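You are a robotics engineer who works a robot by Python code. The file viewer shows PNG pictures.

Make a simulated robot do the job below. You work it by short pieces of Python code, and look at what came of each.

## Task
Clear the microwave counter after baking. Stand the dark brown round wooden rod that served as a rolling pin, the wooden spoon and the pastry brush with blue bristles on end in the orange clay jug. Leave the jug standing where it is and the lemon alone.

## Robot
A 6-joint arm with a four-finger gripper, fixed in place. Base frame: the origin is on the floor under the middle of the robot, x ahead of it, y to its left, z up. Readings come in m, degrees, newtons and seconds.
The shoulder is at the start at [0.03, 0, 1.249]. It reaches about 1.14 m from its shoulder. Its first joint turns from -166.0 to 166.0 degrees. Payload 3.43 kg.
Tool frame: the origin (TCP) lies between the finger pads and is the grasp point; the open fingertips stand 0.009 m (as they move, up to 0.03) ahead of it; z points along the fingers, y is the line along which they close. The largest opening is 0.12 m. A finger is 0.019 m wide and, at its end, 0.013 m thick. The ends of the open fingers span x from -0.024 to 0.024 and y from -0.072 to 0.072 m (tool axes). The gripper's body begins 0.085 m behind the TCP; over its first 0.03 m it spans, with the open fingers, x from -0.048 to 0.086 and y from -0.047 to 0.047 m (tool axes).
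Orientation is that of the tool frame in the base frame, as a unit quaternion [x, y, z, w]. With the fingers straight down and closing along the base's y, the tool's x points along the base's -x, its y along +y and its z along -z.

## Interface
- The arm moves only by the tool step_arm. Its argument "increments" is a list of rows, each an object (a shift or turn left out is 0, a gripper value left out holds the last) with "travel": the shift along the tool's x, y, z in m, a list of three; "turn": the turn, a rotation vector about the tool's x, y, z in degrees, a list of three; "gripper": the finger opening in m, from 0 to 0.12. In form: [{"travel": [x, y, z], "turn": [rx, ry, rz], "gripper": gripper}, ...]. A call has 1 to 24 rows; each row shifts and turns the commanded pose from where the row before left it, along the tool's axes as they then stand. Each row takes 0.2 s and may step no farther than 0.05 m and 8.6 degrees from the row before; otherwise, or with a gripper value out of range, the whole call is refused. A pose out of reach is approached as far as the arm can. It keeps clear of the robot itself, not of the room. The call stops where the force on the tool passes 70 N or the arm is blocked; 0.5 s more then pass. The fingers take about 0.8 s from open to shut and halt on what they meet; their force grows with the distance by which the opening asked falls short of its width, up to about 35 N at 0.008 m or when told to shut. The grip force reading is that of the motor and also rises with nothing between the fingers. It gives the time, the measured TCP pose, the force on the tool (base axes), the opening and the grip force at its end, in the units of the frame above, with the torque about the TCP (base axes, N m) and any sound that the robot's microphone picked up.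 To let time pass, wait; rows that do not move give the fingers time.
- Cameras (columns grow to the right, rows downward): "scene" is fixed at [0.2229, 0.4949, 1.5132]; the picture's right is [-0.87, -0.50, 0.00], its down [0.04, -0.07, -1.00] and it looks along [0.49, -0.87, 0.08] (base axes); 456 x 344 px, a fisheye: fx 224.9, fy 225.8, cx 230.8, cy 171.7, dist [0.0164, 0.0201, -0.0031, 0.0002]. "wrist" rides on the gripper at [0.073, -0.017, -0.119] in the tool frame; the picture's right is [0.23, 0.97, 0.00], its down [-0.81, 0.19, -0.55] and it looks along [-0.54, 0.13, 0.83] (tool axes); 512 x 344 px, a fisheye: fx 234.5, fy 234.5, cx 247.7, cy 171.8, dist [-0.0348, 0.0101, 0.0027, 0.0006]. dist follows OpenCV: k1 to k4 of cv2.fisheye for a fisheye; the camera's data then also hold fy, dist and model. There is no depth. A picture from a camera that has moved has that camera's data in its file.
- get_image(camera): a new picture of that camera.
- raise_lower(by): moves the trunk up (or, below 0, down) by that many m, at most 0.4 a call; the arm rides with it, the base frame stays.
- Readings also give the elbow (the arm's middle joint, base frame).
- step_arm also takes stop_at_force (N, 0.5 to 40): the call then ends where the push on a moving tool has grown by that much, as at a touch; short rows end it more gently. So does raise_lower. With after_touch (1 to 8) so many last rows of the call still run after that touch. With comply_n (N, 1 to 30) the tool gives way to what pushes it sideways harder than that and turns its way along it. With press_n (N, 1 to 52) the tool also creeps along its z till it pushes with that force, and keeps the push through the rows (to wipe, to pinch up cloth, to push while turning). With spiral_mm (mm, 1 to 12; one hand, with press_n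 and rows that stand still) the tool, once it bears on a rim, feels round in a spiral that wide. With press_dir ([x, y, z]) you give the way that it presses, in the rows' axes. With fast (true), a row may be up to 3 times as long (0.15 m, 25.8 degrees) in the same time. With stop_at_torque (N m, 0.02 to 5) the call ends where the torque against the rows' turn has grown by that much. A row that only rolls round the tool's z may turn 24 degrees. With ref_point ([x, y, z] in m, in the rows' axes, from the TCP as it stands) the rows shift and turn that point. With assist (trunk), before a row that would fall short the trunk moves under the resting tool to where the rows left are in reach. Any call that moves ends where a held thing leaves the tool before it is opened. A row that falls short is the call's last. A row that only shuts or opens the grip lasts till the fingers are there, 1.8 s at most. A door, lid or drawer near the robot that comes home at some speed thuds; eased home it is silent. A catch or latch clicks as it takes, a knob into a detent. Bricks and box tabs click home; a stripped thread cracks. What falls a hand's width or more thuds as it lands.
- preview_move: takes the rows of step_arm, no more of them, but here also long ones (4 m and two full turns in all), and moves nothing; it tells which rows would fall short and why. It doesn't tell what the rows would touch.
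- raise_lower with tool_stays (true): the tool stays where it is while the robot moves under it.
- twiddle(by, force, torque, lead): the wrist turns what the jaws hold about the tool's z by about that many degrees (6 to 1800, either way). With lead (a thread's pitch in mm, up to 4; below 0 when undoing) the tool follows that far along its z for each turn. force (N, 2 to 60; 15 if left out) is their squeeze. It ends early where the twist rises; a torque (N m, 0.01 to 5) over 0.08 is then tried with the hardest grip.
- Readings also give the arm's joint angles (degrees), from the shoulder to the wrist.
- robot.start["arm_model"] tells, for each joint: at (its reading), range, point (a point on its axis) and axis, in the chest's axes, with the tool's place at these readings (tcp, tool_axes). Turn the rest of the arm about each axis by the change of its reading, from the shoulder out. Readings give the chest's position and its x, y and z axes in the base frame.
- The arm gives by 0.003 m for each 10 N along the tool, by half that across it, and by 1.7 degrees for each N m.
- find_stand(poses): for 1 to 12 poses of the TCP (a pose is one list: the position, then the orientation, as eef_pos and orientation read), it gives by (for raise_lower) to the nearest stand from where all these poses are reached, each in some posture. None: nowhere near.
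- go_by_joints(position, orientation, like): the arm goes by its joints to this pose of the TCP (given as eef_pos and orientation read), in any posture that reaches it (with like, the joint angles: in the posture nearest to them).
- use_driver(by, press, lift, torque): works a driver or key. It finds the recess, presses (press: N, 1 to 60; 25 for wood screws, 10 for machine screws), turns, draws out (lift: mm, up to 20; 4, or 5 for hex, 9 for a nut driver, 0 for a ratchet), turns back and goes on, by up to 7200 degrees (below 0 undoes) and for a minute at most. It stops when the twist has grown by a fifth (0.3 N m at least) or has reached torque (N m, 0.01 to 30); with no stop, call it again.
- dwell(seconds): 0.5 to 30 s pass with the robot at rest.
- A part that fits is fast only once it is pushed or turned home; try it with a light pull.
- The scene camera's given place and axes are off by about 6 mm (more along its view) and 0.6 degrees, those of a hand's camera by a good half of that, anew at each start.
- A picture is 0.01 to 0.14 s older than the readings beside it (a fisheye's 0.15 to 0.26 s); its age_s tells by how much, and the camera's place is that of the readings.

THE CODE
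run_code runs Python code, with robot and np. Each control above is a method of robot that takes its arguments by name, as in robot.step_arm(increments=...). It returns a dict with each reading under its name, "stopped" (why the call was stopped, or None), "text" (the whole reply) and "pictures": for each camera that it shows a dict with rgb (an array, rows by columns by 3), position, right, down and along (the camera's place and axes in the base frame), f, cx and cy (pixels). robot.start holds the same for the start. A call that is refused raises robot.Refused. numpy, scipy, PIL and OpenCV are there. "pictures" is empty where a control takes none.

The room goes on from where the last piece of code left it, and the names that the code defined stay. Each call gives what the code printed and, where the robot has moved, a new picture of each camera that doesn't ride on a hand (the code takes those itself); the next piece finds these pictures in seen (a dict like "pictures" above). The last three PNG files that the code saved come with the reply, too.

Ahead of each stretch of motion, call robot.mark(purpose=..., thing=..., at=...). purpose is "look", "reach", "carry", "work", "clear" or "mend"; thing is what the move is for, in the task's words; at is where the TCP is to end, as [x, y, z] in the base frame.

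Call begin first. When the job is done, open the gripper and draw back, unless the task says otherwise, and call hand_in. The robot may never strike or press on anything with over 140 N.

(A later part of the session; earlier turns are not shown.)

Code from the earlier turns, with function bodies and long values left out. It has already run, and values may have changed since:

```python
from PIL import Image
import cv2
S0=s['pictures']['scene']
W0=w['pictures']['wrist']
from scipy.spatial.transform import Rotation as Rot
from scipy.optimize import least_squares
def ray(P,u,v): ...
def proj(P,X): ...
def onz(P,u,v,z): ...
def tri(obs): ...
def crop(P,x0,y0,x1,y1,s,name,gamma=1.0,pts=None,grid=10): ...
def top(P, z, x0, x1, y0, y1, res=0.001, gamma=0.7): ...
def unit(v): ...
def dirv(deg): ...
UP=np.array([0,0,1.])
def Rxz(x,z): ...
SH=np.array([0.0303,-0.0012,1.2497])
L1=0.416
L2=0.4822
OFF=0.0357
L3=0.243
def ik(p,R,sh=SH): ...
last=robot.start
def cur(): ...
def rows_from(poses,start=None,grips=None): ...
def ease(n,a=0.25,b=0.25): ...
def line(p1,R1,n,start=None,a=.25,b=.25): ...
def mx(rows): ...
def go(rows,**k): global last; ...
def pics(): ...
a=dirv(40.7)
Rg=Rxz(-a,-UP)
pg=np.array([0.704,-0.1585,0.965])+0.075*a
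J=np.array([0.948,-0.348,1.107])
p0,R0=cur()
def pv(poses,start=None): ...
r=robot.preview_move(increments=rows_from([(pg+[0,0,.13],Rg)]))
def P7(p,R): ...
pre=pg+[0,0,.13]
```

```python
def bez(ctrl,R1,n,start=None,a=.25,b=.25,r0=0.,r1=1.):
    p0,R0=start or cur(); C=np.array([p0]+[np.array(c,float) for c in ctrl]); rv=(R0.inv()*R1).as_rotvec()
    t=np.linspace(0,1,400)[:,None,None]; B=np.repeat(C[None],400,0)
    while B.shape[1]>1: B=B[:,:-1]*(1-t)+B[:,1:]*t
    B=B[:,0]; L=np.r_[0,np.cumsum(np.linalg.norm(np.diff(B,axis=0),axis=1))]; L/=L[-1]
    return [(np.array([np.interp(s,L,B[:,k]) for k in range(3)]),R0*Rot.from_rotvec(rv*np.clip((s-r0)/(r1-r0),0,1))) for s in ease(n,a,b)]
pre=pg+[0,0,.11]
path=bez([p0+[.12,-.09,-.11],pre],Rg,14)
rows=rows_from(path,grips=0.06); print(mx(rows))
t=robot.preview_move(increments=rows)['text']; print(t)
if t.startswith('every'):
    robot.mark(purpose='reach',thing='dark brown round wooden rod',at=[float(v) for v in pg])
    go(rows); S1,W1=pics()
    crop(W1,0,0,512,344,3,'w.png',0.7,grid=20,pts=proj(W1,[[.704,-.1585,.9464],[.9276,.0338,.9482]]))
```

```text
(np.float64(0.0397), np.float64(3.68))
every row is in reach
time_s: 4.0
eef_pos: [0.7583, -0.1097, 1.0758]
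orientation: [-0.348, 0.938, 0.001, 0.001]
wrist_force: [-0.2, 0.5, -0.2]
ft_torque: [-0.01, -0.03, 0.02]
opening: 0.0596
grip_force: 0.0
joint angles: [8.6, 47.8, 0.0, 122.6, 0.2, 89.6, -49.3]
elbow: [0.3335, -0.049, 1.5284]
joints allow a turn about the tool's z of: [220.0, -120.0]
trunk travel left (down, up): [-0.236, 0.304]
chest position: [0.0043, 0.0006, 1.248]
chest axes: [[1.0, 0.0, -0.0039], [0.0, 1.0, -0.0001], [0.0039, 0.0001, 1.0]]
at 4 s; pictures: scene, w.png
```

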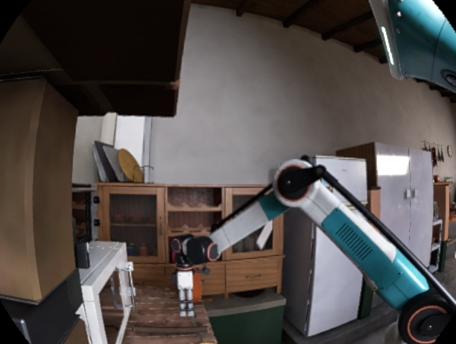

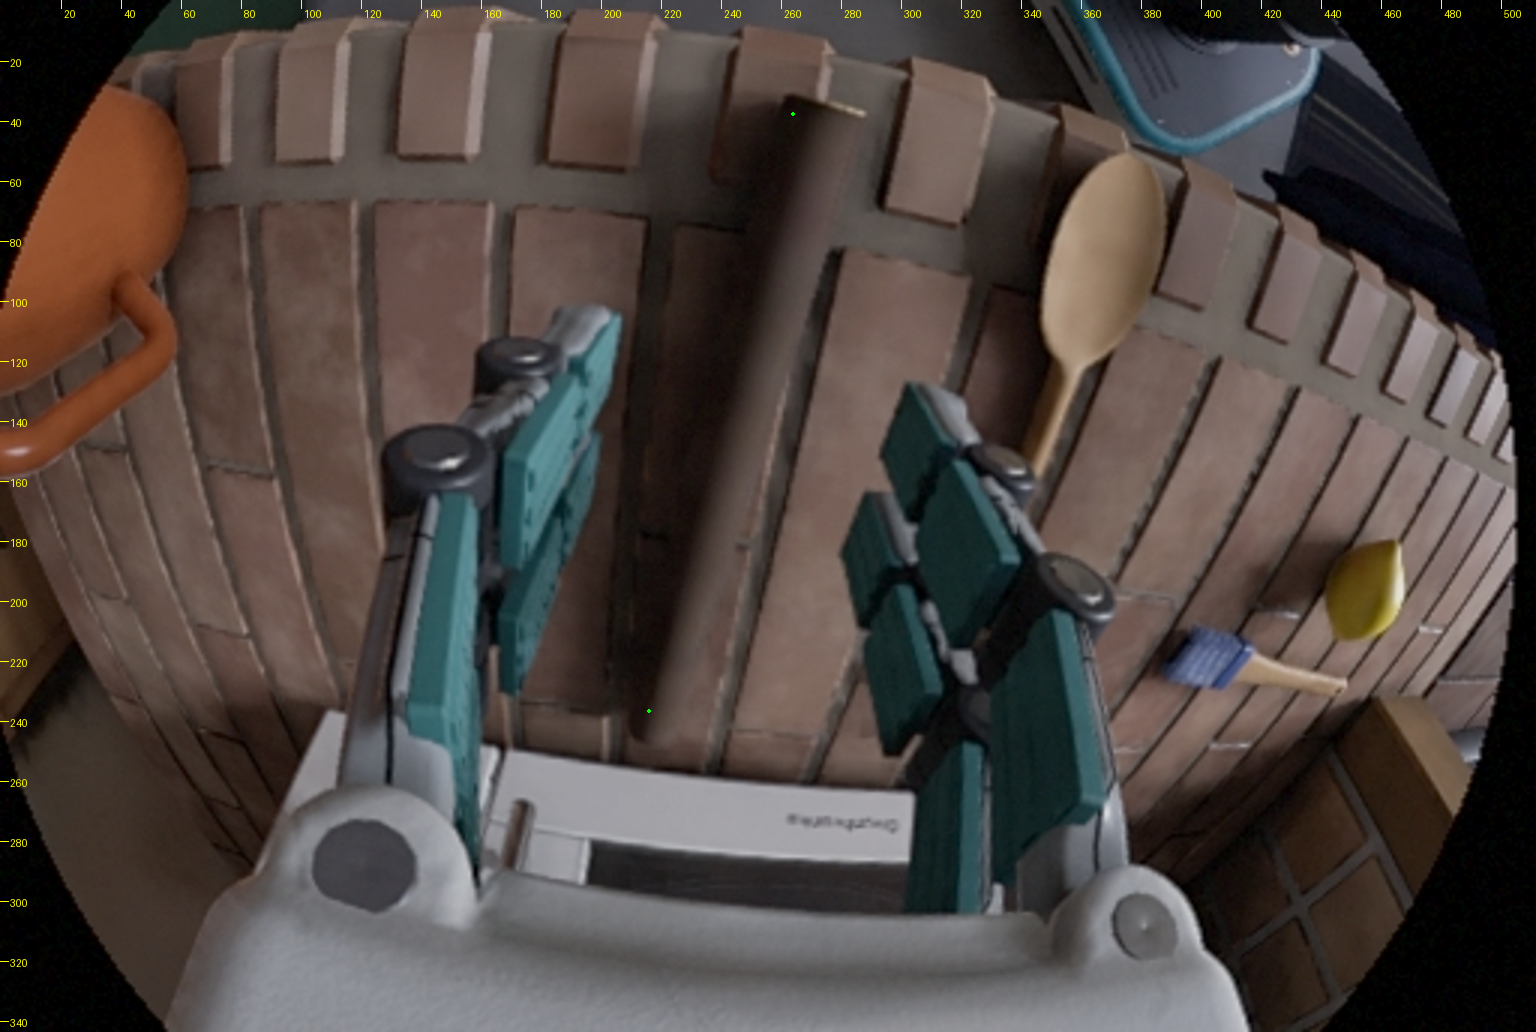

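```python
def ik(p,R,sh=SH):
    M=R.as_matrix(); w=np.array(p)-L3*M[:,2]; d=w-sh
    az=np.arctan2(d[1],d[0]); r=np.hypot(d[0],d[1])-0.1; D=np.hypot(r,d[2]); Lf=0.384
    e=np.arccos(np.clip((D*D-L1*L1-Lf*Lf)/(2*L1*Lf),-1,1))
    q2=np.arctan2(r,d[2])-np.arctan2(Lf*np.sin(e),L1+Lf*np.cos(e))
    F=(Rot.from_euler('z',az)*Rot.from_euler('y',np.pi/2))
    a=(F.inv()*R).as_euler('ZYZ',degrees=True)
    el=sh+L1*(np.sin(q2)*dirv(np.degrees(az))+np.cos(q2)*UP)
    return np.round([-np.degrees(az),np.degrees(q2),np.degrees(q2+e),*a],1),np.round(el,3),np.round(w,3)
print(ik(*cur()))
def topa(P,z,x0,x1,y0,y1,res=0.001):
    xs=np.arange(x1,x0,-res); ys=np.arange(y1,y0,-res)
    X,Y=np.meshgrid(xs,ys,indexing='ij')
    uv=proj(P,np.stack([X.ravel(),Y.ravel(),np.full(X.size,z)],1)).reshape(*X.shape,2).astype(np.float32)
    return cv2.remap(cv2.cvtColor(P['rgb'],cv2.COLOR_RGB2GRAY).astype(np.float32),uv[...,0],uv[...,1],cv2.INTER_CUBIC)
def match(Pa,Pb,x,y,z,h=0.03,m=0.02,sa=1.5,sb=0.5):
    A=cv2.GaussianBlur(topa(Pa,z,x-h,x+h,y-h,y+h),(0,0),sa); B=cv2.GaussianBlur(topa(Pb,z,x-h-m,x+h+m,y-h-m,y+h+m),(0,0),sb)
    C=cv2.matchTemplate(B,A,cv2.TM_CCOEFF_NORMED); i,j=np.unravel_index(C.argmax(),C.shape)
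    if not(0<i<C.shape[0]-1 and 0<j<C.shape[1]-1): return None
    N=C[i-1:i+2,j-1:j+2].astype(float); g=np.array([N[2,1]-N[0,1],N[1,2]-N[1,0]])/2
    H=np.array([[N[2,1]+N[0,1]-2*N[1,1],(N[2,2]+N[0,0]-N[0,2]-N[2,0])/4],[0,N[1,2]+N[1,0]-2*N[1,1]]]);H[1,0]=H[0,1]
    di,dj=np.clip(-np.linalg.solve(H,g),-1,1)
    xb=x+m-(i+di)*.001; yb=y+m-(j+dj)*.001
    return proj(Pa,[x,y,z])[0],proj(Pb,[xb,yb,z])[0],C.max()
M01=[]
for uv in[(100,55),(145,55),(195,60),(310,70),(405,115),(440,125),(465,140),(85,160),(385,200),(425,205),(300,90),(125,70),(170,70)]:
    X=onz(W1,*uv,0.933); m=match(W1,W0,X[0],X[1],0.933)
    if m: M01.append(m); print(uv,round(m[2],2),tri([(W1,*m[0]),(W0,*m[1])]))
print('rod near',tri([(W0,206.5,148.5),(W1,274.3,34.5)]))
print('spoon tip',tri([(W0,238,124),(W1,376.5,50.5)]))
print('spoon neck',tri([(W0,256.5,149.5),(W1,355,123)]))
print('brush hole',tri([(W0,386,141),(W1,445.5,228)]))
print('lemon',tri([(W0,353,128.5),(W1,454.5,196)]))
print('jug handle bot',tri([(W0,165.5,211),(W1,53,118)]))
top(W1,0.946,0.58,1.0,-0.25,0.2,0.0004,0.55).save('w.png')
crop(W1,190,20,310,120,10,'w2.png',0.5)
crop(W1,170,160,290,260,10,'s2.png',0.5)
```

```text
(array([  8.5,  48.6, 122.5,   0.2,  90. , -49.2]), array([ 0.339, -0.047,  1.525]), array([ 0.758, -0.11 ,  1.319]))
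(100, 55) 0.92 (array([ 0.8598, -0.2725,  0.9383]), [array([0.9, 0.1]), array([-0.3,  0.1])])
(145, 55) 0.85 (array([ 0.8171, -0.2276,  0.9373]), [array([-0.1, -0.1]), array([ 0.1, -0. ])])
(195, 60) 0.86 (array([ 0.7766, -0.1812,  0.9399]), [array([0.5, 0.9]), array([-0.4, -0.1])])
(310, 70) 0.84 (array([ 0.683 , -0.1052,  0.9505]), [array([-0.4, -1.4]), array([0.5, 0.3])])
(405, 115) 0.72 (array([0.5956, 0.0087, 0.9498]), [array([-0. , -0.6]), array([0.2, 0.2])])
(440, 125) 0.72 (array([0.5392, 0.0551, 0.9521]), [array([-0. , -1.4]), array([0.5, 0.6])])
(85, 160) 0.74 (array([ 0.9103, -0.1859,  1.0205]), [array([2.2, 0.3]), array([-0.7,  0.3])])
(300, 90) 0.87 (array([ 0.7043, -0.0899,  0.9471]), [array([-0.1, -0.4]), array([0.1, 0.1])])
(125, 70) 0.4 (array([ 0.8523, -0.2328,  0.9287]), [array([1.6, 0.9]), array([-0.8,  0.1])])
(170, 70) 0.55 (array([ 0.8069, -0.1908,  0.936 ]), [array([1.1, 1.4]), array([-0.7, -0.2])])
rod near (array([ 0.6945, -0.1569,  0.9607]), [array([0.3, 0.1]), array([-0.4, -0.9])])
spoon tip (array([ 0.6077, -0.0906,  0.9636]), [array([0.3, 0.2]), array([-0.2, -0.7])])
spoon neck (array([ 0.6684, -0.0279,  0.9612]), [array([0.3, 0.4]), array([-0. , -1.1])])
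brush hole (array([0.5435, 0.3331, 0.9594]), [array([-0.1, -0.2]), array([-0.1,  0.3])])
lemon (array([0.5372, 0.1977, 0.9787]), [array([0.2, 0.5]), array([ 0.1, -0.7])])
jug handle bot (array([ 0.9107, -0.2513,  1.0101]), [array([0.1, 1.5]), array([ 2.2, -3.8])])
at 4 s; pictures: w.png, w2.png, s2.png
```

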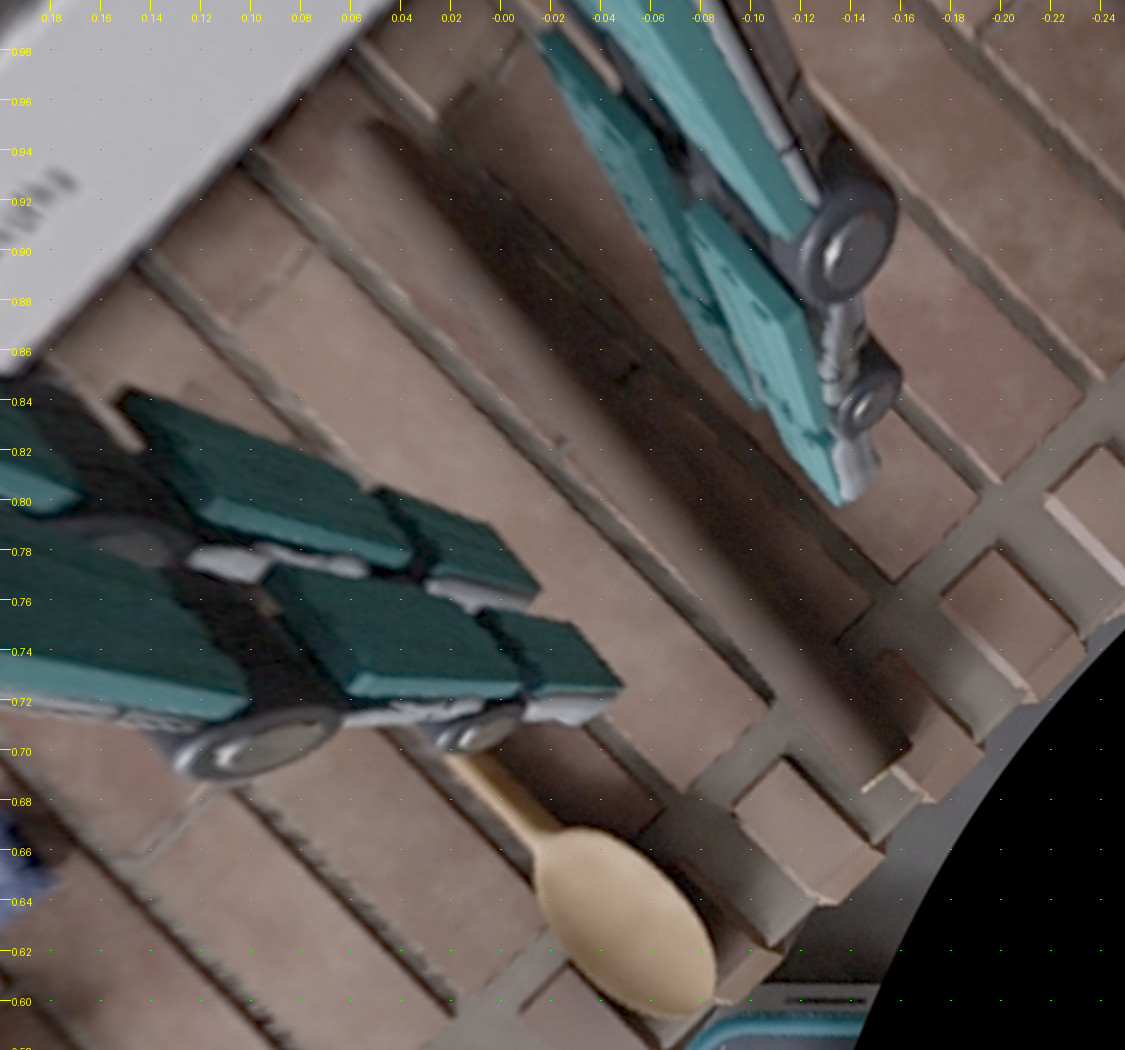

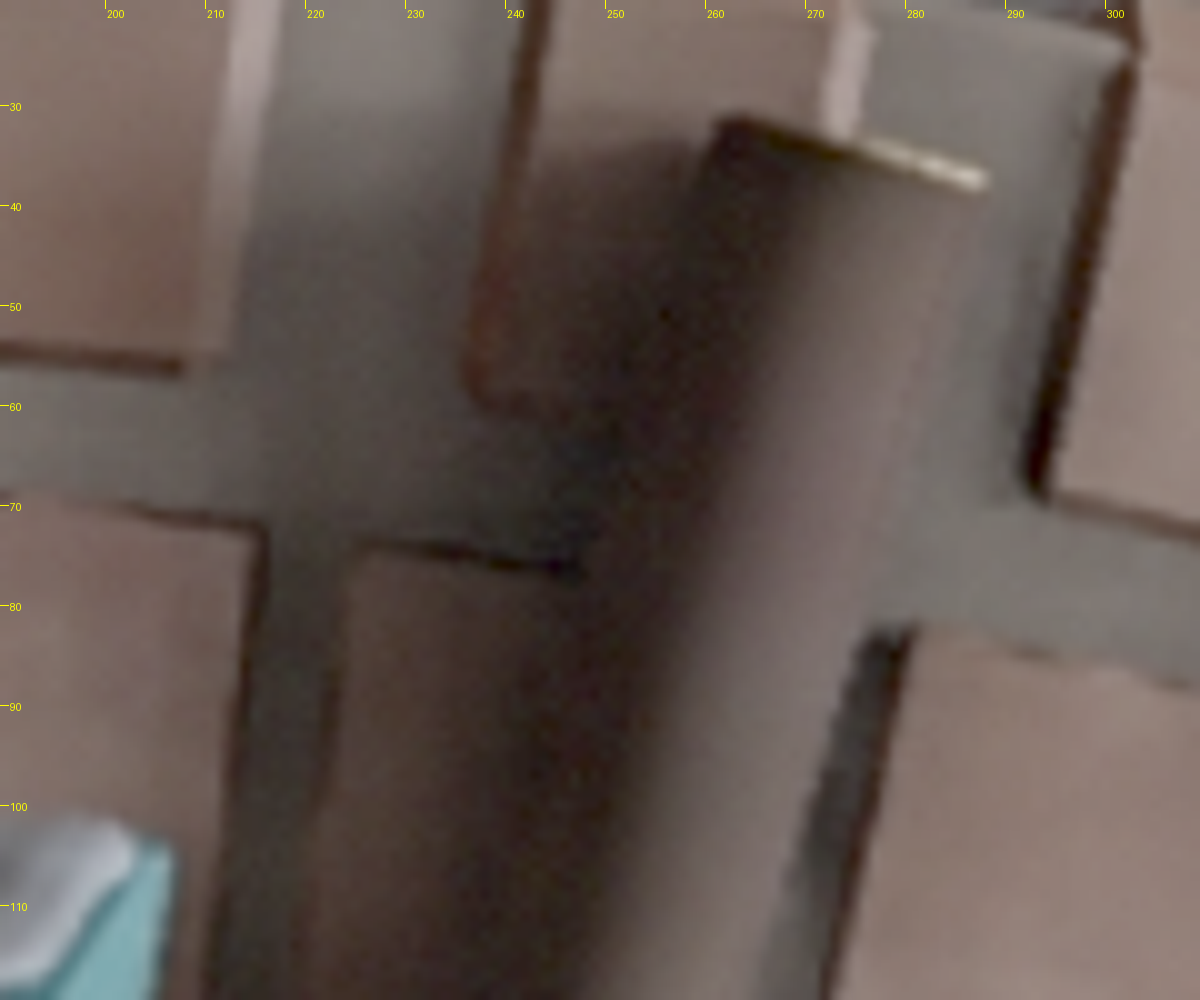

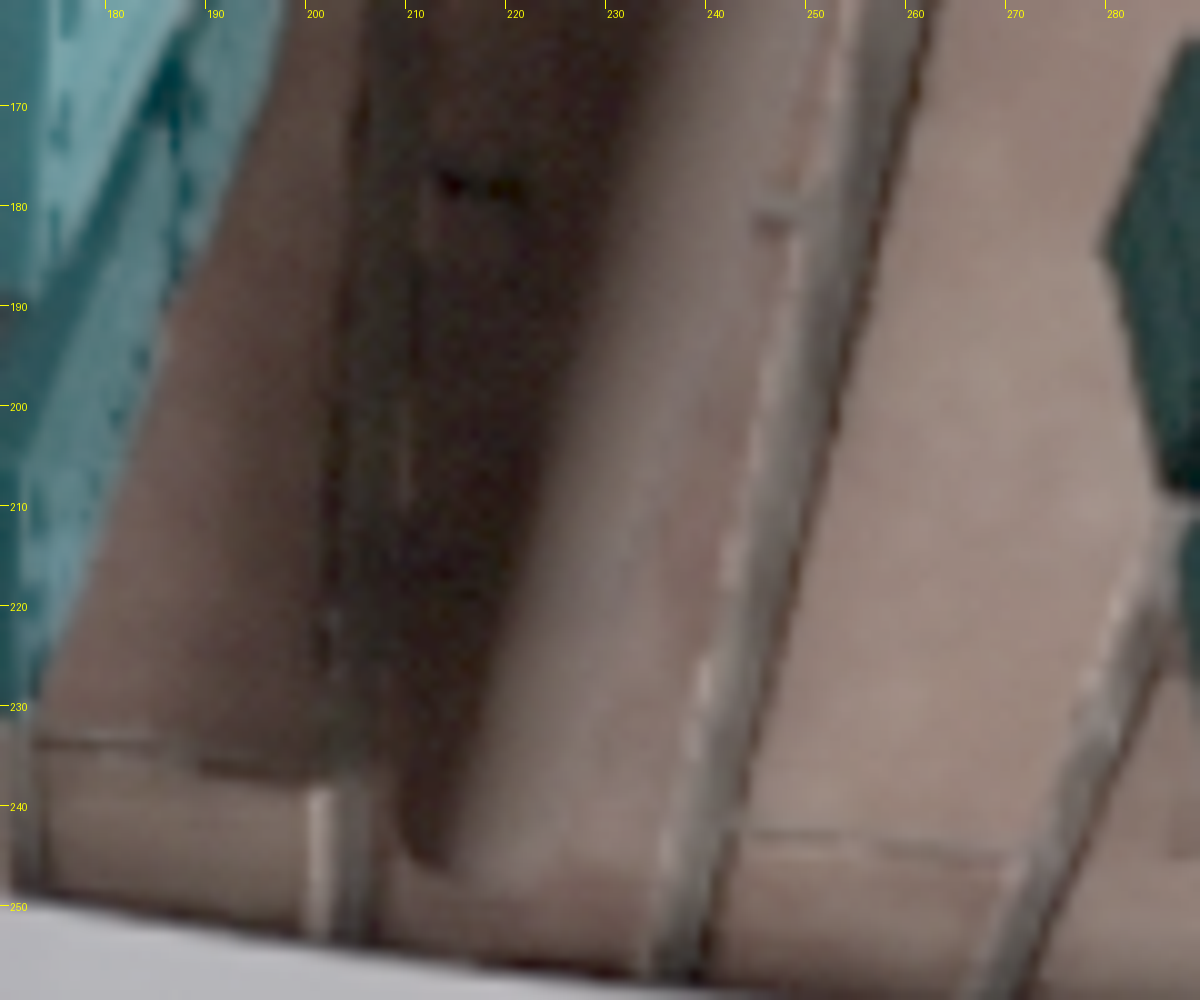

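```python
W0['tcp']=(np.array(robot.start['eef_pos']),Rot.from_quat(robot.start['orientation'])); W1['tcp']=cur()
def intool(P):
    p,R=P['tcp']; Q=dict(P); Q['position']=R.inv().apply(P['position']-p)
    for k in('right','down','along'): Q[k]=R.inv().apply(P[k])
    return Q
for P in(W0,W1): print({k:intool(P)[k] for k in('position','right','down','along')})
crop(W1,160,90,330,210,8,'w.png',0.7)
crop(W0,110,95,160,205,9,'a.png',0.7);crop(W0,315,140,385,250,9,'b.png',0.7)
im=Image.new('RGB',(1080,990));im.paste(Image.open('a.png'),(0,0));im.paste(Image.open('b.png'),(450,0));im.save('w2.png')
A=top(W0,0.945,0.4,1.1,-0.35,0.4);B=top(W1,0.945,0.4,1.1,-0.35,0.4)
im=Image.new('RGB',(1500,700));im.paste(A,(0,0));im.paste(B,(750,0));im.save('s2.png')
```

```text
{'position': array([ 0.0734, -0.0167, -0.1182]), 'right': array([ 0.2296,  0.9733, -0.0022]), 'down': array([-0.8108,  0.1902, -0.5536]), 'along': array([-0.5384,  0.1289,  0.8329])}
{'position': array([ 0.0709, -0.0172, -0.1177]), 'right': array([0.2293, 0.9734, 0.0025]), 'down': array([-0.811 ,  0.1924, -0.5525]), 'along': array([-0.5383,  0.1246,  0.8335])}
at 4 s; pictures: b.png, w2.png, s2.png
```

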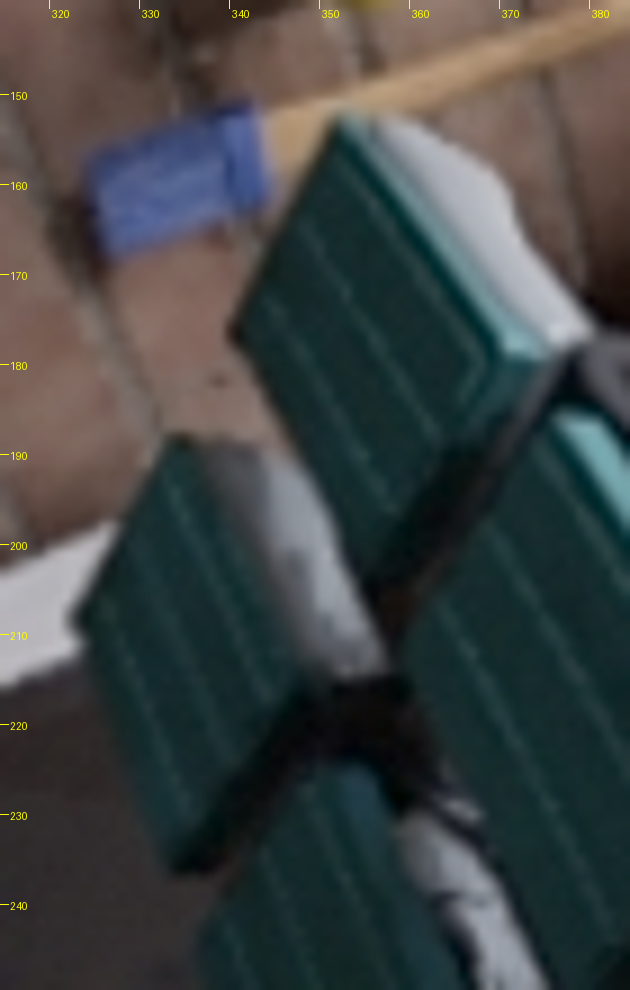

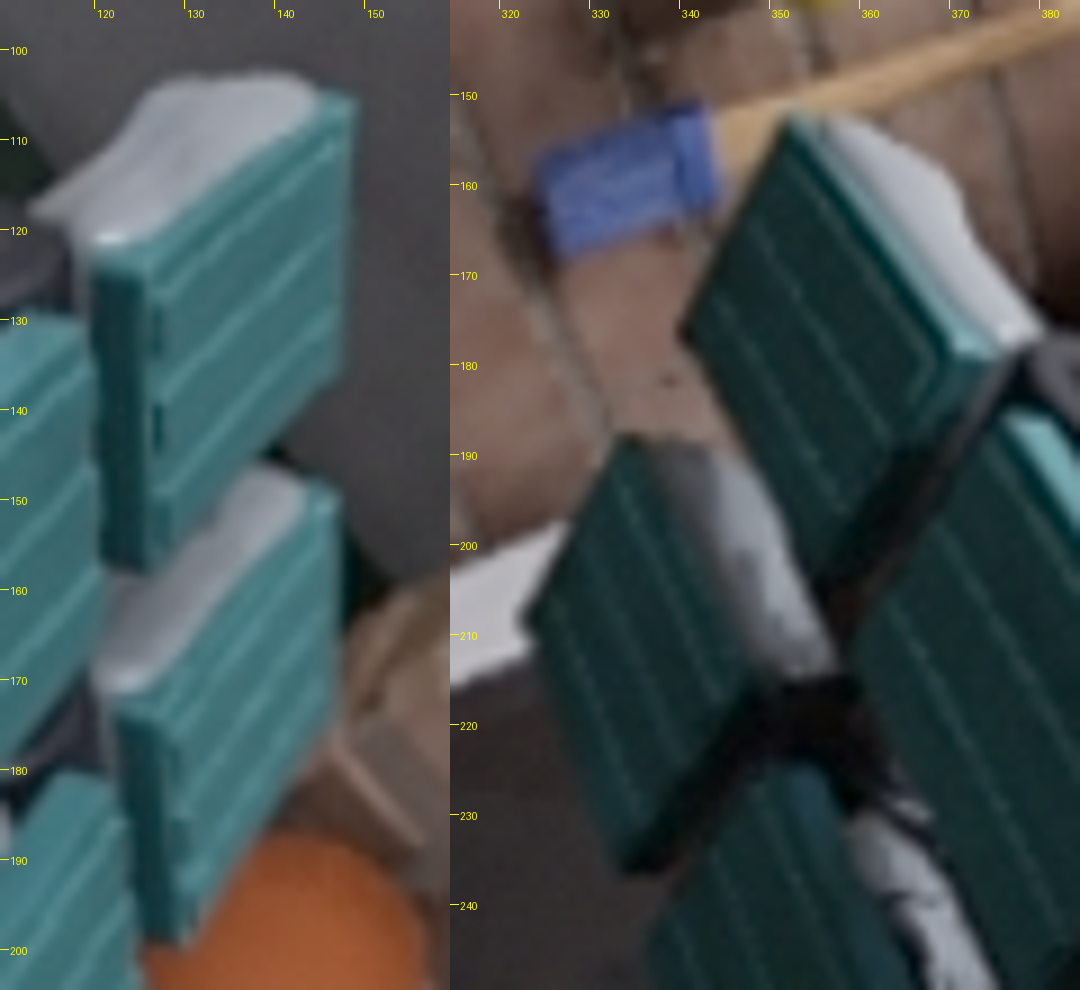

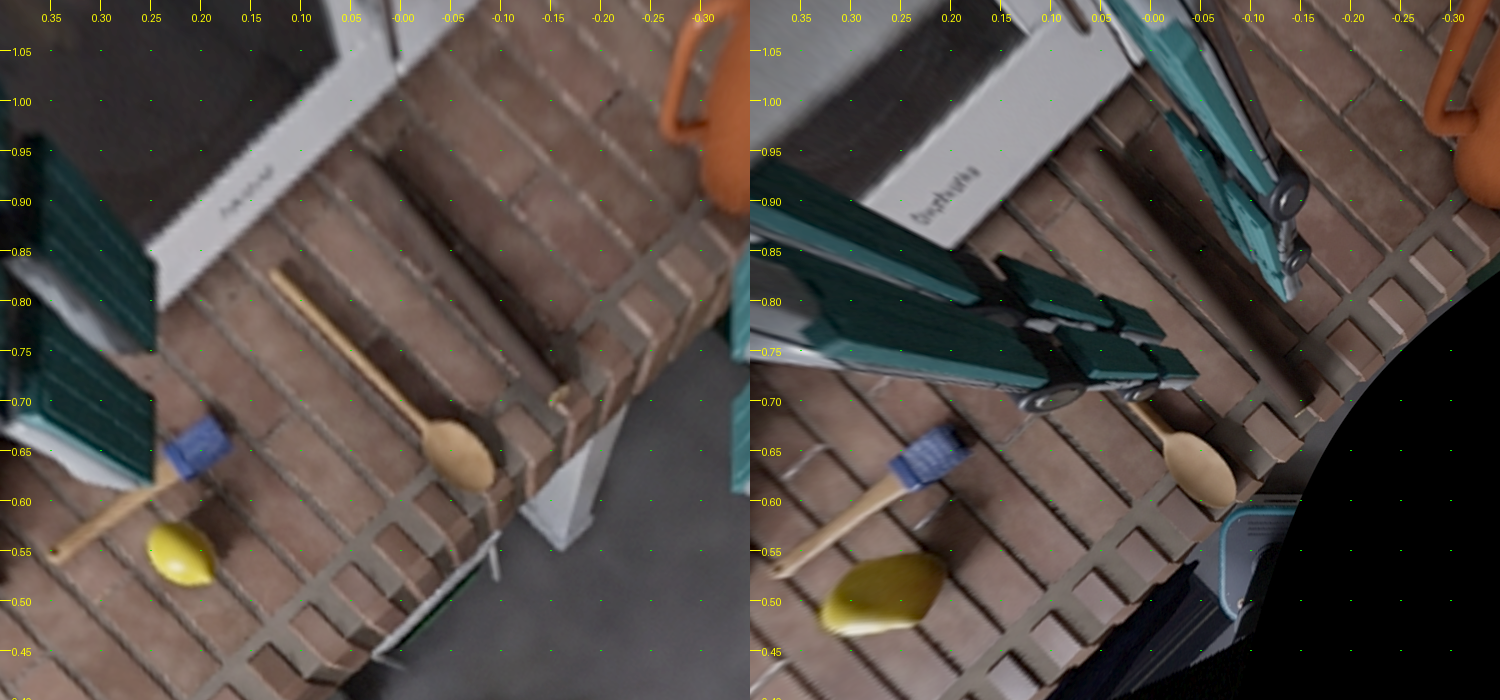

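```python
def camR(P):
    U,_,Vt=np.linalg.svd(np.stack([P['right'],P['down'],P['along']],1)); return U@Vt
def adj(P,e):
    Q=dict(P); M=camR(P); Q['position']=np.array(P['position'])+M@e[:3]; M=M@Rot.from_rotvec(e[3:]).as_matrix()
    Q['right'],Q['down'],Q['along']=M.T; return Q
CT=dict(W0); CT.update(position=np.array([0.0727,-0.017,-0.1187]),right=np.array([.2295,.9733,0]),down=np.array([-.811,.1913,-.553]),along=np.array([-.5383,.1268,.8332]))
FING=[(0,-1,.024,148.8,105.5),(0,-1,.005,147.2,136),(0,-1,-.005,147.3,149.5),(0,-1,-.024,146.3,175),(0,1,.024,351.7,152.3),(0,1,.005,339.8,176.3),(0,1,-.005,333.3,187.8),(0,1,-.024,322,208.7),
(1,-1,.024,206.8,104.3),(1,1,.024,301.5,127),(1,1,.005,292.5,151),(1,1,-.005,288,163),(1,1,-.024,279.5,184.3)]
OP=[.1195,.0596]
for k,s,x,u,v in FING:
    d=ray(CT,u,v); print(k,s,x,CT['position']+d*(s*OP[k]/2-CT['position'][1])/d[1], proj(CT,[x,s*OP[k]/2,[.009,.026][k]])[0]-[u,v])
M01=[]
for x,y in[(.865,-.27),(.82,-.225),(.78,-.18),(.68,-.11),(.70,-.085),(.595,.005),(.55,.05),(.51,.09),(.46,.14),(.66,.12),(.995,-.215),(.87,-.15),(.85,-.245),(.80,-.195),(.57,.02),(.6,.03),(.56,.075),(.52,.12)]:
    m=match(W0,W1,x,y,0.945,h=0.025,sa=0.5,sb=1.3)
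    if m:
        print((x,y),round(m[2],2),tri([(W0,*m[0]),(W1,*m[1])]))
        if m[2]>0.68: M01.append(m)
def res(q):
    he=q[:6]; z=q[6]; zt=[.009+q[8],q[7]]; r=[he[:3]/.002,he[3:]/np.radians(.25),[q[8]/.0005]]
    C=adj(CT,he)
    for k,s,x,u,v in FING: r.append((proj(C,[x,s*OP[k]/2,zt[k]])[0]-[u,v])/0.7)
    Ps=[adj(adj(P,q[9+6*i:15+6*i]),he) for i,P in enumerate([W0,W1])]
    for i in range(2): r+= [q[9+6*i:12+6*i]/.0007,q[12+6*i:15+6*i]/np.radians(.1)]
    for m in M01:
        X=onz(Ps[1],*m[1],z); r.append((proj(Ps[0],X)[0]-m[0])/0.5)
    return np.concatenate(r)
q0=np.zeros(21);q0[6]=.945;q0[7]=.025
sol=least_squares(res,q0,loss='soft_l1',x_scale=1e-3); q=sol.x; sd=np.sqrt(np.diag(np.linalg.inv(sol.jac.T@sol.jac)))
print(q[:3],np.degrees(q[3:6]),q[6:9],sd[:9]); print(np.round(sol.fun,1))
HE=q[:6]; W0c=adj(adj(W0,q[9:15]),HE); W1c=adj(adj(W1,q[15:21]),HE)
print('rod near',tri([(W0c,206.5,148.5),(W1c,274.3,34.5)]))
print(onz(W1c,260.5,31.7,q[6]+.0135),onz(W1c,288,37.5,q[6]+.0135),onz(W1c,217,243,q[6]+.0135),onz(W1c,221.5,178,q[6]+.0135),onz(W1c,245,181,q[6]+.0135),onz(W1c,248,76,q[6]+.0135),onz(W1c,276,83,q[6]+.0135))
```

```text
0 -1 0.024 [ 0.0295 -0.0597 -0.0077] [ 9.7554 -0.0713]
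0 -1 0.005 [ 0.0115 -0.0597 -0.0079] [ 9.425  -2.2766]
0 -1 -0.005 [ 0.0025 -0.0597 -0.0074] [ 8.7367 -2.0365]
0 -1 -0.024 [-0.0143 -0.0597 -0.0094] [ 9.2517 -3.738 ]
0 1 0.024 [ 0.0254  0.0597 -0.0012] [-6.5421 -5.7222]
0 1 0.005 [ 0.007   0.0597 -0.0011] [-5.7515 -6.0049]
0 1 -0.005 [-0.003   0.0597 -0.0005] [-4.9398 -5.9596]
0 1 -0.024 [-0.0222  0.0597 -0.0005] [-3.9778 -6.7828]
1 -1 0.024 [ 0.0328 -0.0298 -0.0001] [4.2103 0.7923]
1 1 0.024 [0.0254 0.0298 0.0192] [-2.7268 -2.1081]
1 1 0.005 [0.0068 0.0298 0.0197] [-2.2821 -2.095 ]
1 1 -0.005 [-0.0031  0.0298  0.0198] [-2.0944 -2.2979]
1 1 -0.024 [-0.0227  0.0298  0.0205] [-1.333  -2.9032]
(0.865, -0.27) 0.79 (array([ 0.8704, -0.2722,  0.9392]), [array([-0.2,  0.1]), array([0.5, 0.1])])
(0.82, -0.225) 0.75 (array([ 0.824 , -0.226 ,  0.9396]), [array([ 0., -0.]), array([-0.,  0.])])
(0.78, -0.18) 0.88 (array([ 0.7738, -0.1765,  0.9546]), [array([0.8, 0.3]), array([-1.1, -2.1])])
(0.68, -0.11) 0.93 (array([ 0.679 , -0.1091,  0.9476]), [array([0.3, 0.2]), array([-0.2, -0.9])])
(0.7, -0.085) 0.93 (array([ 0.6985, -0.0846,  0.9483]), [array([0.2, 0.1]), array([-0.1, -0.6])])
(0.595, 0.005) 0.71 (array([0.5939, 0.0048, 0.9496]), [array([0.2, 0.3]), array([-0. , -0.7])])
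(0.55, 0.05) 0.76 (array([0.5487, 0.0489, 0.9522]), [array([0.3, 0.4]), array([-0. , -0.9])])
(0.51, 0.09) 0.78 (array([0.5091, 0.0882, 0.9527]), [array([0.3, 0.4]), array([ 0. , -0.8])])
(0.46, 0.14) 0.62 (array([0.4604, 0.1389, 0.9511]), [array([0.4, 0.6]), array([ 0.1, -1.1])])
(0.66, 0.12) 0.82 (array([0.6604, 0.1204, 0.9504]), [array([0.5, 1.1]), array([ 0.4, -2.2])])
(0.995, -0.215) 0.68 (array([ 0.868 , -0.1945,  1.0624]), [array([ 0., -0.]), array([-0., -0.])])
(0.87, -0.15) 0.53 (array([ 0.8749, -0.159 ,  0.9353]), [array([-2.5, -1.3]), array([2.9, 6.2])])
(0.85, -0.245) 0.75 (array([ 0.8588, -0.2488,  0.9354]), [array([-0.5,  0.1]), array([1.2, 0.4])])
(0.57, 0.02) 0.7 (array([0.5694, 0.02  , 0.9492]), [array([0.3, 0.4]), array([-0. , -0.9])])
(0.6, 0.03) 0.78 (array([0.5983, 0.0289, 0.9502]), [array([0.1, 0.1]), array([ 0. , -0.3])])
(0.56, 0.075) 0.69 (array([0.5584, 0.0732, 0.9517]), [array([0.1, 0.2]), array([ 0. , -0.4])])
(0.52, 0.12) 0.84 (array([0.5226, 0.1229, 0.9495]), [array([1.2, 1.8]), array([ 0.3, -3.3])])
[ 0.0006 -0.0036  0.0122] [-0.1571  0.0768 -0.226 ] [ 0.9425  0.0274 -0.0002] [0.0005 0.0006 0.0006 0.0034 0.0027 0.0029 0.0018 0.0009 0.0005]
[ 0.3 -1.8  6.1 -0.6  0.3 -0.9 -0.3  0.4 -0.6  0.4 -0.2 -0.2  1.6  1.5
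  1.4  0.7 -2.7 -0.2 -0.8 -0.1  0.3 -0.5  0.5  0.4 -0.8  0.1 -2.3 -0.5
  0.1 -0.9  0.8 -0.8  1.6  0.1  0.4 -0.  -0.8  0.4  0.2  0.1 -0.4  0.
  0.6 -0.1 -0.3  0.9 -0.3  0.6 -0.1  3.9 -1.7  0.1  0.4 -0.4 -0.3 -1.
  0.4  0.5 -0.5  0.5 -0.6  1.1  2.2 -0.7  0.9 -0.7  0.5 -1.2  1.1 -1.6
 -0.6 -0.7 -0.9  3.   5.6]
rod near (array([ 0.6972, -0.1536,  0.9558]), [array([0.2, 0.1]), array([-0.2, -0.5])])
[ 0.7063 -0.1624  0.956 ] [ 0.6882 -0.1438  0.956 ] [0.9205 0.0345 0.956 ] [ 0.8361 -0.0552  0.956 ] [ 0.8161 -0.0356  0.956 ] [ 0.7413 -0.1333  0.956 ] [ 0.7232 -0.1121  0.956 ]
at 4 s; pictures: none, as the robot has not moved
```

```python
a=dirv(40.0); Rg2=Rxz(-a,-UP); pg=np.array([.6972,-.1532,0.976])+0.077*a
CMD=(pre,Rg)
def run(path,grips=None,**k):
    global CMD
    rows=rows_from(path,CMD,grips); print('max row',mx(rows)); r=go(rows,**k)
    CMD=path[-1] if not r['stopped'] else cur()
    print('cmd',CMD[0],'err',cur()[0]-CMD[0],(cur()[1]*CMD[1].inv()).as_rotvec(degrees=True)); return r
def pics():
    S,W=robot.get_image(camera='scene')['pictures']['scene'],robot.get_image(camera='wrist')['pictures']['wrist']
    W['tcp']=cur(); W['cmd']=CMD; W['op']=last['opening']; return S,W
robot.mark(purpose='reach',thing='dark brown round wooden rod',at=[float(v) for v in pg])
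run(line(pg+[0,0,.008],Rg2,6,CMD,.3,.6))
S2,W2=pics(); W2c=adj(W2,HE); print(intool(W2)['position'])
crop(W2,0,0,512,344,3,'w.png',0.6,grid=20,pts=proj(W2c,[[.6972,-.1532,.956],[.9205,.0345,.956]]))
A=top(W1c,0.9425,0.55,0.9,-0.3,0.05,.0005,.6);B=top(W2c,0.9425,0.55,0.9,-0.3,0.05,.0005,.6)
im=Image.new('RGB',(1400,700));im.paste(A,(0,0));im.paste(B,(700,0));im.save('s2.png')
```

```text
max row (np.float64(0.0254), np.float64(0.19))
time_s: 6.4
eef_pos: [0.7558, -0.1036, 0.9836]
orientation: [-0.344, 0.939, 0.0, 0.002]
wrist_force: [-0.6, -0.3, 0.3]
ft_torque: [-0.03, -0.01, -0.02]
opening: 0.0596
grip_force: 0.0
joint angles: [8.1, 55.1, 0.0, 131.9, 0.1, 89.6, -48.3]
elbow: [0.3673, -0.0485, 1.4881]
joints allow a turn about the tool's z of: [220.0, -120.0]
trunk travel left (down, up): [-0.236, 0.304]
chest position: [0.0045, 0.0006, 1.248]
chest axes: [[1.0, 0.0, -0.0041], [0.0, 1.0, -0.0001], [0.0041, 0.0001, 1.0]]
cmd [ 0.7562 -0.1037  0.984 ] err [-0.0004  0.0001 -0.0004] [ 0.0784 -0.2154  0.2403]
[ 0.0713 -0.0169 -0.1191]
at 6 s; pictures: scene, w.png, s2.png
```

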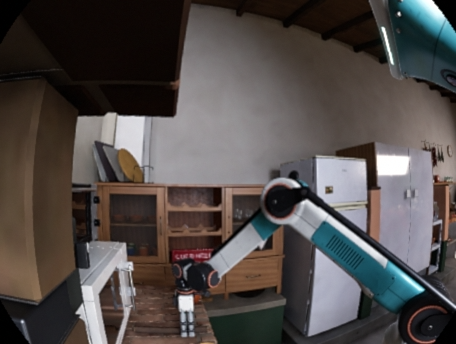

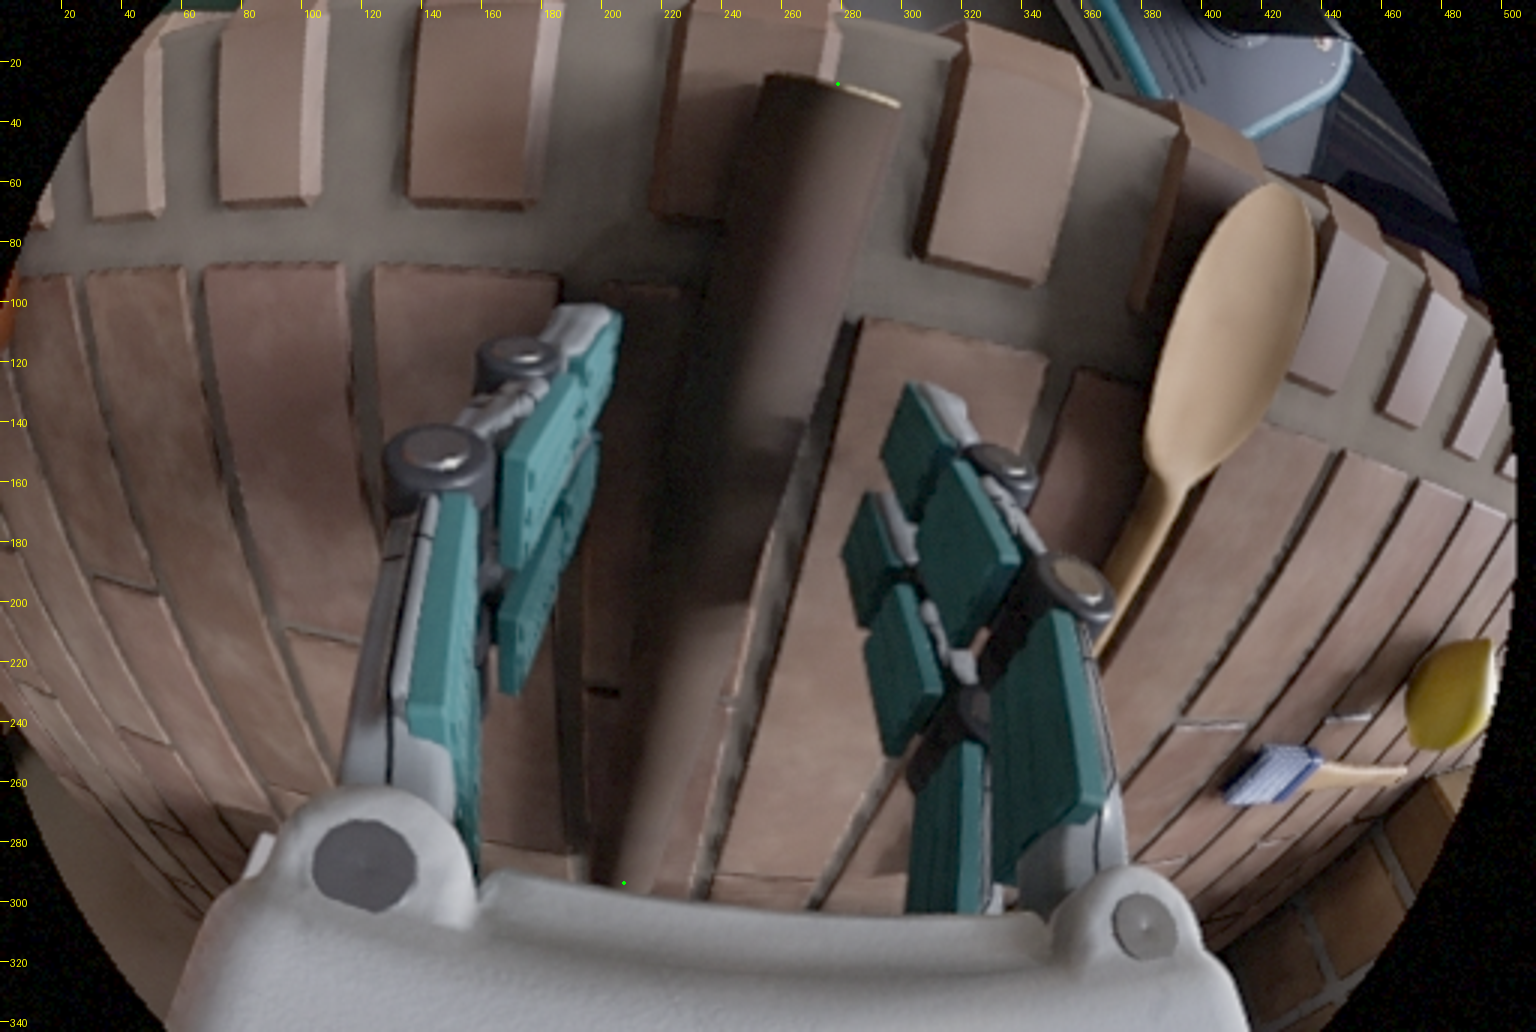

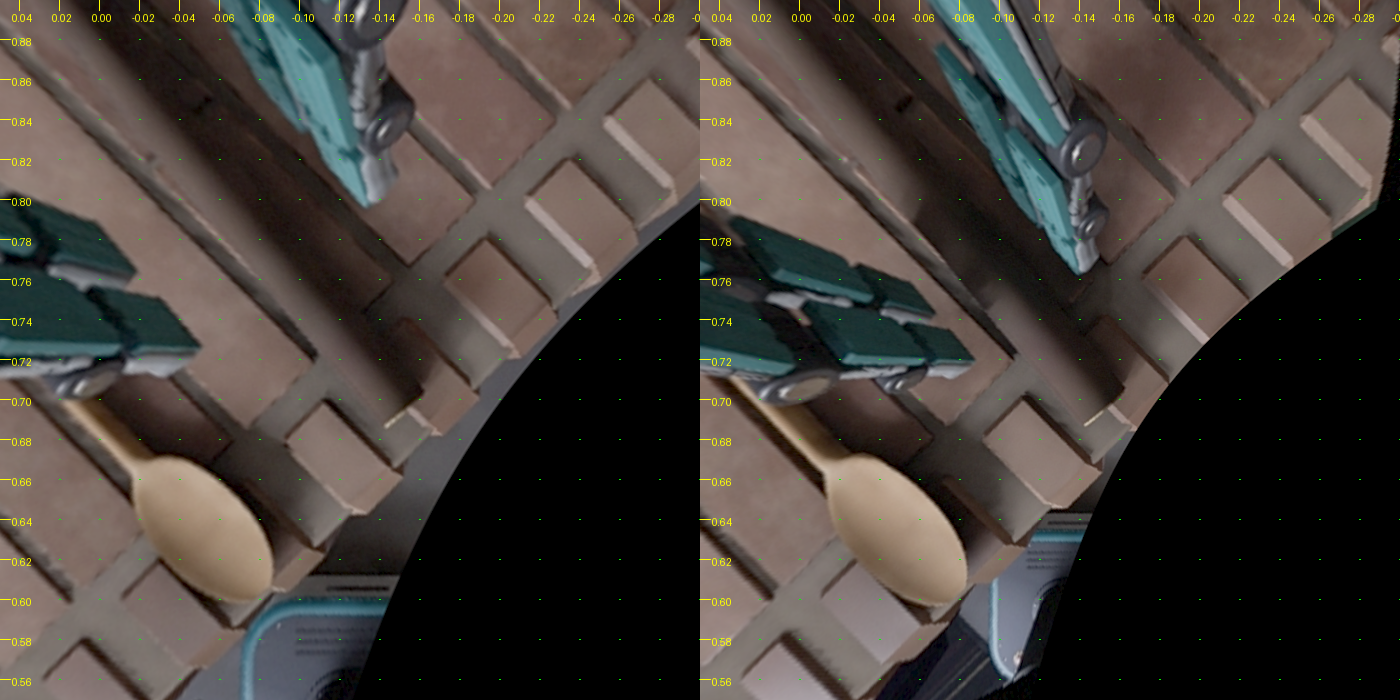

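```python
Ws=[W0,W1,W2]; MM=[]
for x,y in[(.865,-.27),(.82,-.225),(.68,-.11),(.70,-.085),(.595,.005),(.55,.05),(.51,.09),(.46,.14),(.66,.12),(.57,.02),(.6,.03),(.56,.075),(.775,-.185)]:
    m=match(W0c,W1c,x,y,0.9425,h=0.025,m=.008,sa=0.5,sb=1.3)
    if m and m[2]>.68: MM.append((0,1,m[0],m[1]))
for x,y in[(.85,-.265),(.81,-.225),(.815,-.195),(.85,-.23),(.772,-.185),(.685,-.105),(.66,-.125),(.69,-.07),(.6,.0),(.565,-.015),(.53,.02),(.56,.045),(.66,.135),(.885,-.175),(.575,.2),(.89,-.275),(.96,-.255)]:
    m=match(W1c,W2c,x,y,0.9425,h=0.016,m=.012,sa=0.5,sb=.7)
    if m:
        print((x,y),round(m[2],2),tri([(W1c,*m[0]),(W2c,*m[1])]))
        if m[2]>.75: MM.append((1,2,m[0],m[1]))
def ba():
    global HE,Wc,ZC,ZT
    def res(q):
        he=q[:6]; z=q[6]; zt=[.009+q[8],q[7]]; r=[he[:3]/[.003,.003,.008],he[3:]/np.radians(.3),[q[8]/.001]]
        C=adj(CT,he)
        for k,s,x,u,v in FING: r.append((proj(C,[x-np.sign(x)*(abs(x)-.0145)/.0095*.0004,s*OP[k]/2,zt[k]])[0]-[u,v])/0.8)
        Ps=[adj(adj(P,q[9+6*i:15+6*i]),he) for i,P in enumerate(Ws)]
        for i in range(len(Ws)): r+= [q[9+6*i:12+6*i]/.0005,q[12+6*i:15+6*i]/np.radians(.1)]
        for i,j,ua,ub in MM:
            X=onz(Ps[j],*ub,z); r.append((proj(Ps[i],X)[0]-ua)/0.4)
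        return np.concatenate(r)
    q0=np.zeros(9+6*len(Ws));q0[6]=.943;q0[7]=.027
    sol=least_squares(res,q0,loss='soft_l1',x_scale=1e-3); q=sol.x; sd=np.sqrt(np.diag(np.linalg.inv(sol.jac.T@sol.jac)))
    print(q[:3],np.degrees(q[3:6]),q[6:9],sd[:9]); print(np.round(sol.fun,1))
    HE=q[:6]; ZC=q[6]; ZT=q[7]; Wc=[adj(adj(P,q[9+6*i:15+6*i]),HE) for i,P in enumerate(Ws)]
ba()
crop(W2,350,50,450,230,6,'w.png',0.7)
crop(W2,390,200,505,280,10,'w2.png',0.7)
crop(W1,370,170,485,250,10,'s2.png',0.7)
```

```text
(0.85, -0.265) 0.97 (array([ 0.8504, -0.2646,  0.9424]), [array([0. , 0.5]), array([-0.1, -0.7])])
(0.81, -0.225) 0.97 (array([ 0.8097, -0.2241,  0.9442]), [array([0. , 0.5]), array([-0.1, -0.7])])
(0.815, -0.195) 0.71 (array([ 0.8137, -0.1943,  0.946 ]), [array([0.1, 0.2]), array([-0.1, -0.3])])
(0.85, -0.23) 0.82 (array([ 0.8495, -0.2293,  0.9437]), [array([0.1, 0.4]), array([-0.1, -0.5])])
(0.772, -0.185) 0.94 (array([ 0.7713, -0.1842,  0.9466]), [array([0.1, 0.5]), array([-0.2, -0.7])])
(0.685, -0.105) 0.97 (array([ 0.6852, -0.1038,  0.9388]), [array([-0.4,  0.6]), array([ 0.6, -0.9])])
(0.66, -0.125) 0.95 (array([ 0.6575, -0.1217,  0.9292]), [array([0. , 1.1]), array([ 0. , -1.6])])
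(0.69, -0.07) 0.99 (array([ 0.6895, -0.0677,  0.9369]), [array([-0.1,  0.1]), array([ 0.2, -0.2])])
(0.6, 0.0) 0.88 (array([0.5986, 0.0034, 0.9383]), [array([-0.3,  0.5]), array([ 0.4, -0.7])])
(0.565, -0.015) 0.93 (array([ 0.5699, -0.0129,  0.9437]), [array([-1.7,  3.3]), array([ 2.4, -4.3])])
(0.56, 0.045) 0.96 (array([0.5599, 0.0463, 0.9415]), [array([-0.2,  0.4]), array([ 0.3, -0.5])])
(0.885, -0.175) 0.91 (array([ 0.8795, -0.1741,  0.9505]), [array([0.3, 0.4]), array([-0.4, -0.6])])
(0.575, 0.2) 0.98 (array([0.5758, 0.2009, 0.9421]), [array([-0.4,  0.4]), array([ 0.5, -0.5])])
(0.89, -0.275) 0.88 (array([ 0.8903, -0.2749,  0.9423]), [array([0. , 0.2]), array([-0.1, -0.3])])
(0.96, -0.255) 0.83 (array([ 0.9551, -0.2517,  0.9479]), [array([0.4, 0.9]), array([-0.6, -1.1])])
[ 0.0006 -0.0035  0.0124] [-0.1143  0.0928 -0.3639] [ 0.9406  0.0275 -0.0002] [0.0004 0.0008 0.001  0.0033 0.0024 0.0032 0.0015 0.0013 0.001 ]
[ 0.2 -1.2  1.5 -0.4  0.3 -1.2 -0.2  0.2 -0.   0.3 -1.3 -0.3  1.9  1.
  0.4  0.5 -1.3  0.2 -0.9 -0.4  1.2 -0.2  0.3  0.3 -0.2 -0.  -1.2 -0.2
 -0.5 -1.   1.4 -0.6  0.9  0.1  0.4 -0.1 -1.3  0.5  0.2 -0.  -0.2  0.3
 -0.2 -1.3 -0.5  0.1 -0.2 -0.3  2.3  0.7  0.1  0.2 -0.   0.2  0.1  0.2
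 -0.3 -0.3 -0.2 -0.8  0.6  1.3 -0.5  0.9 -0.4  1.4  2.8 -1.   1.3 -1.3
 -0.3  0.7  0.1 -0.1 -0.1  0.3 -0.4  0.1 -0.2  0.  -0.4 -0.7  2.4  0.8
 -3.6 -0.5 -0.7 -4.3 15.   1.6  0.  -2.4  3.8  0.1  0.2  0.9 -1.2 -0.9
  4.9]
at 6 s; pictures: w.png, w2.png, s2.png
```

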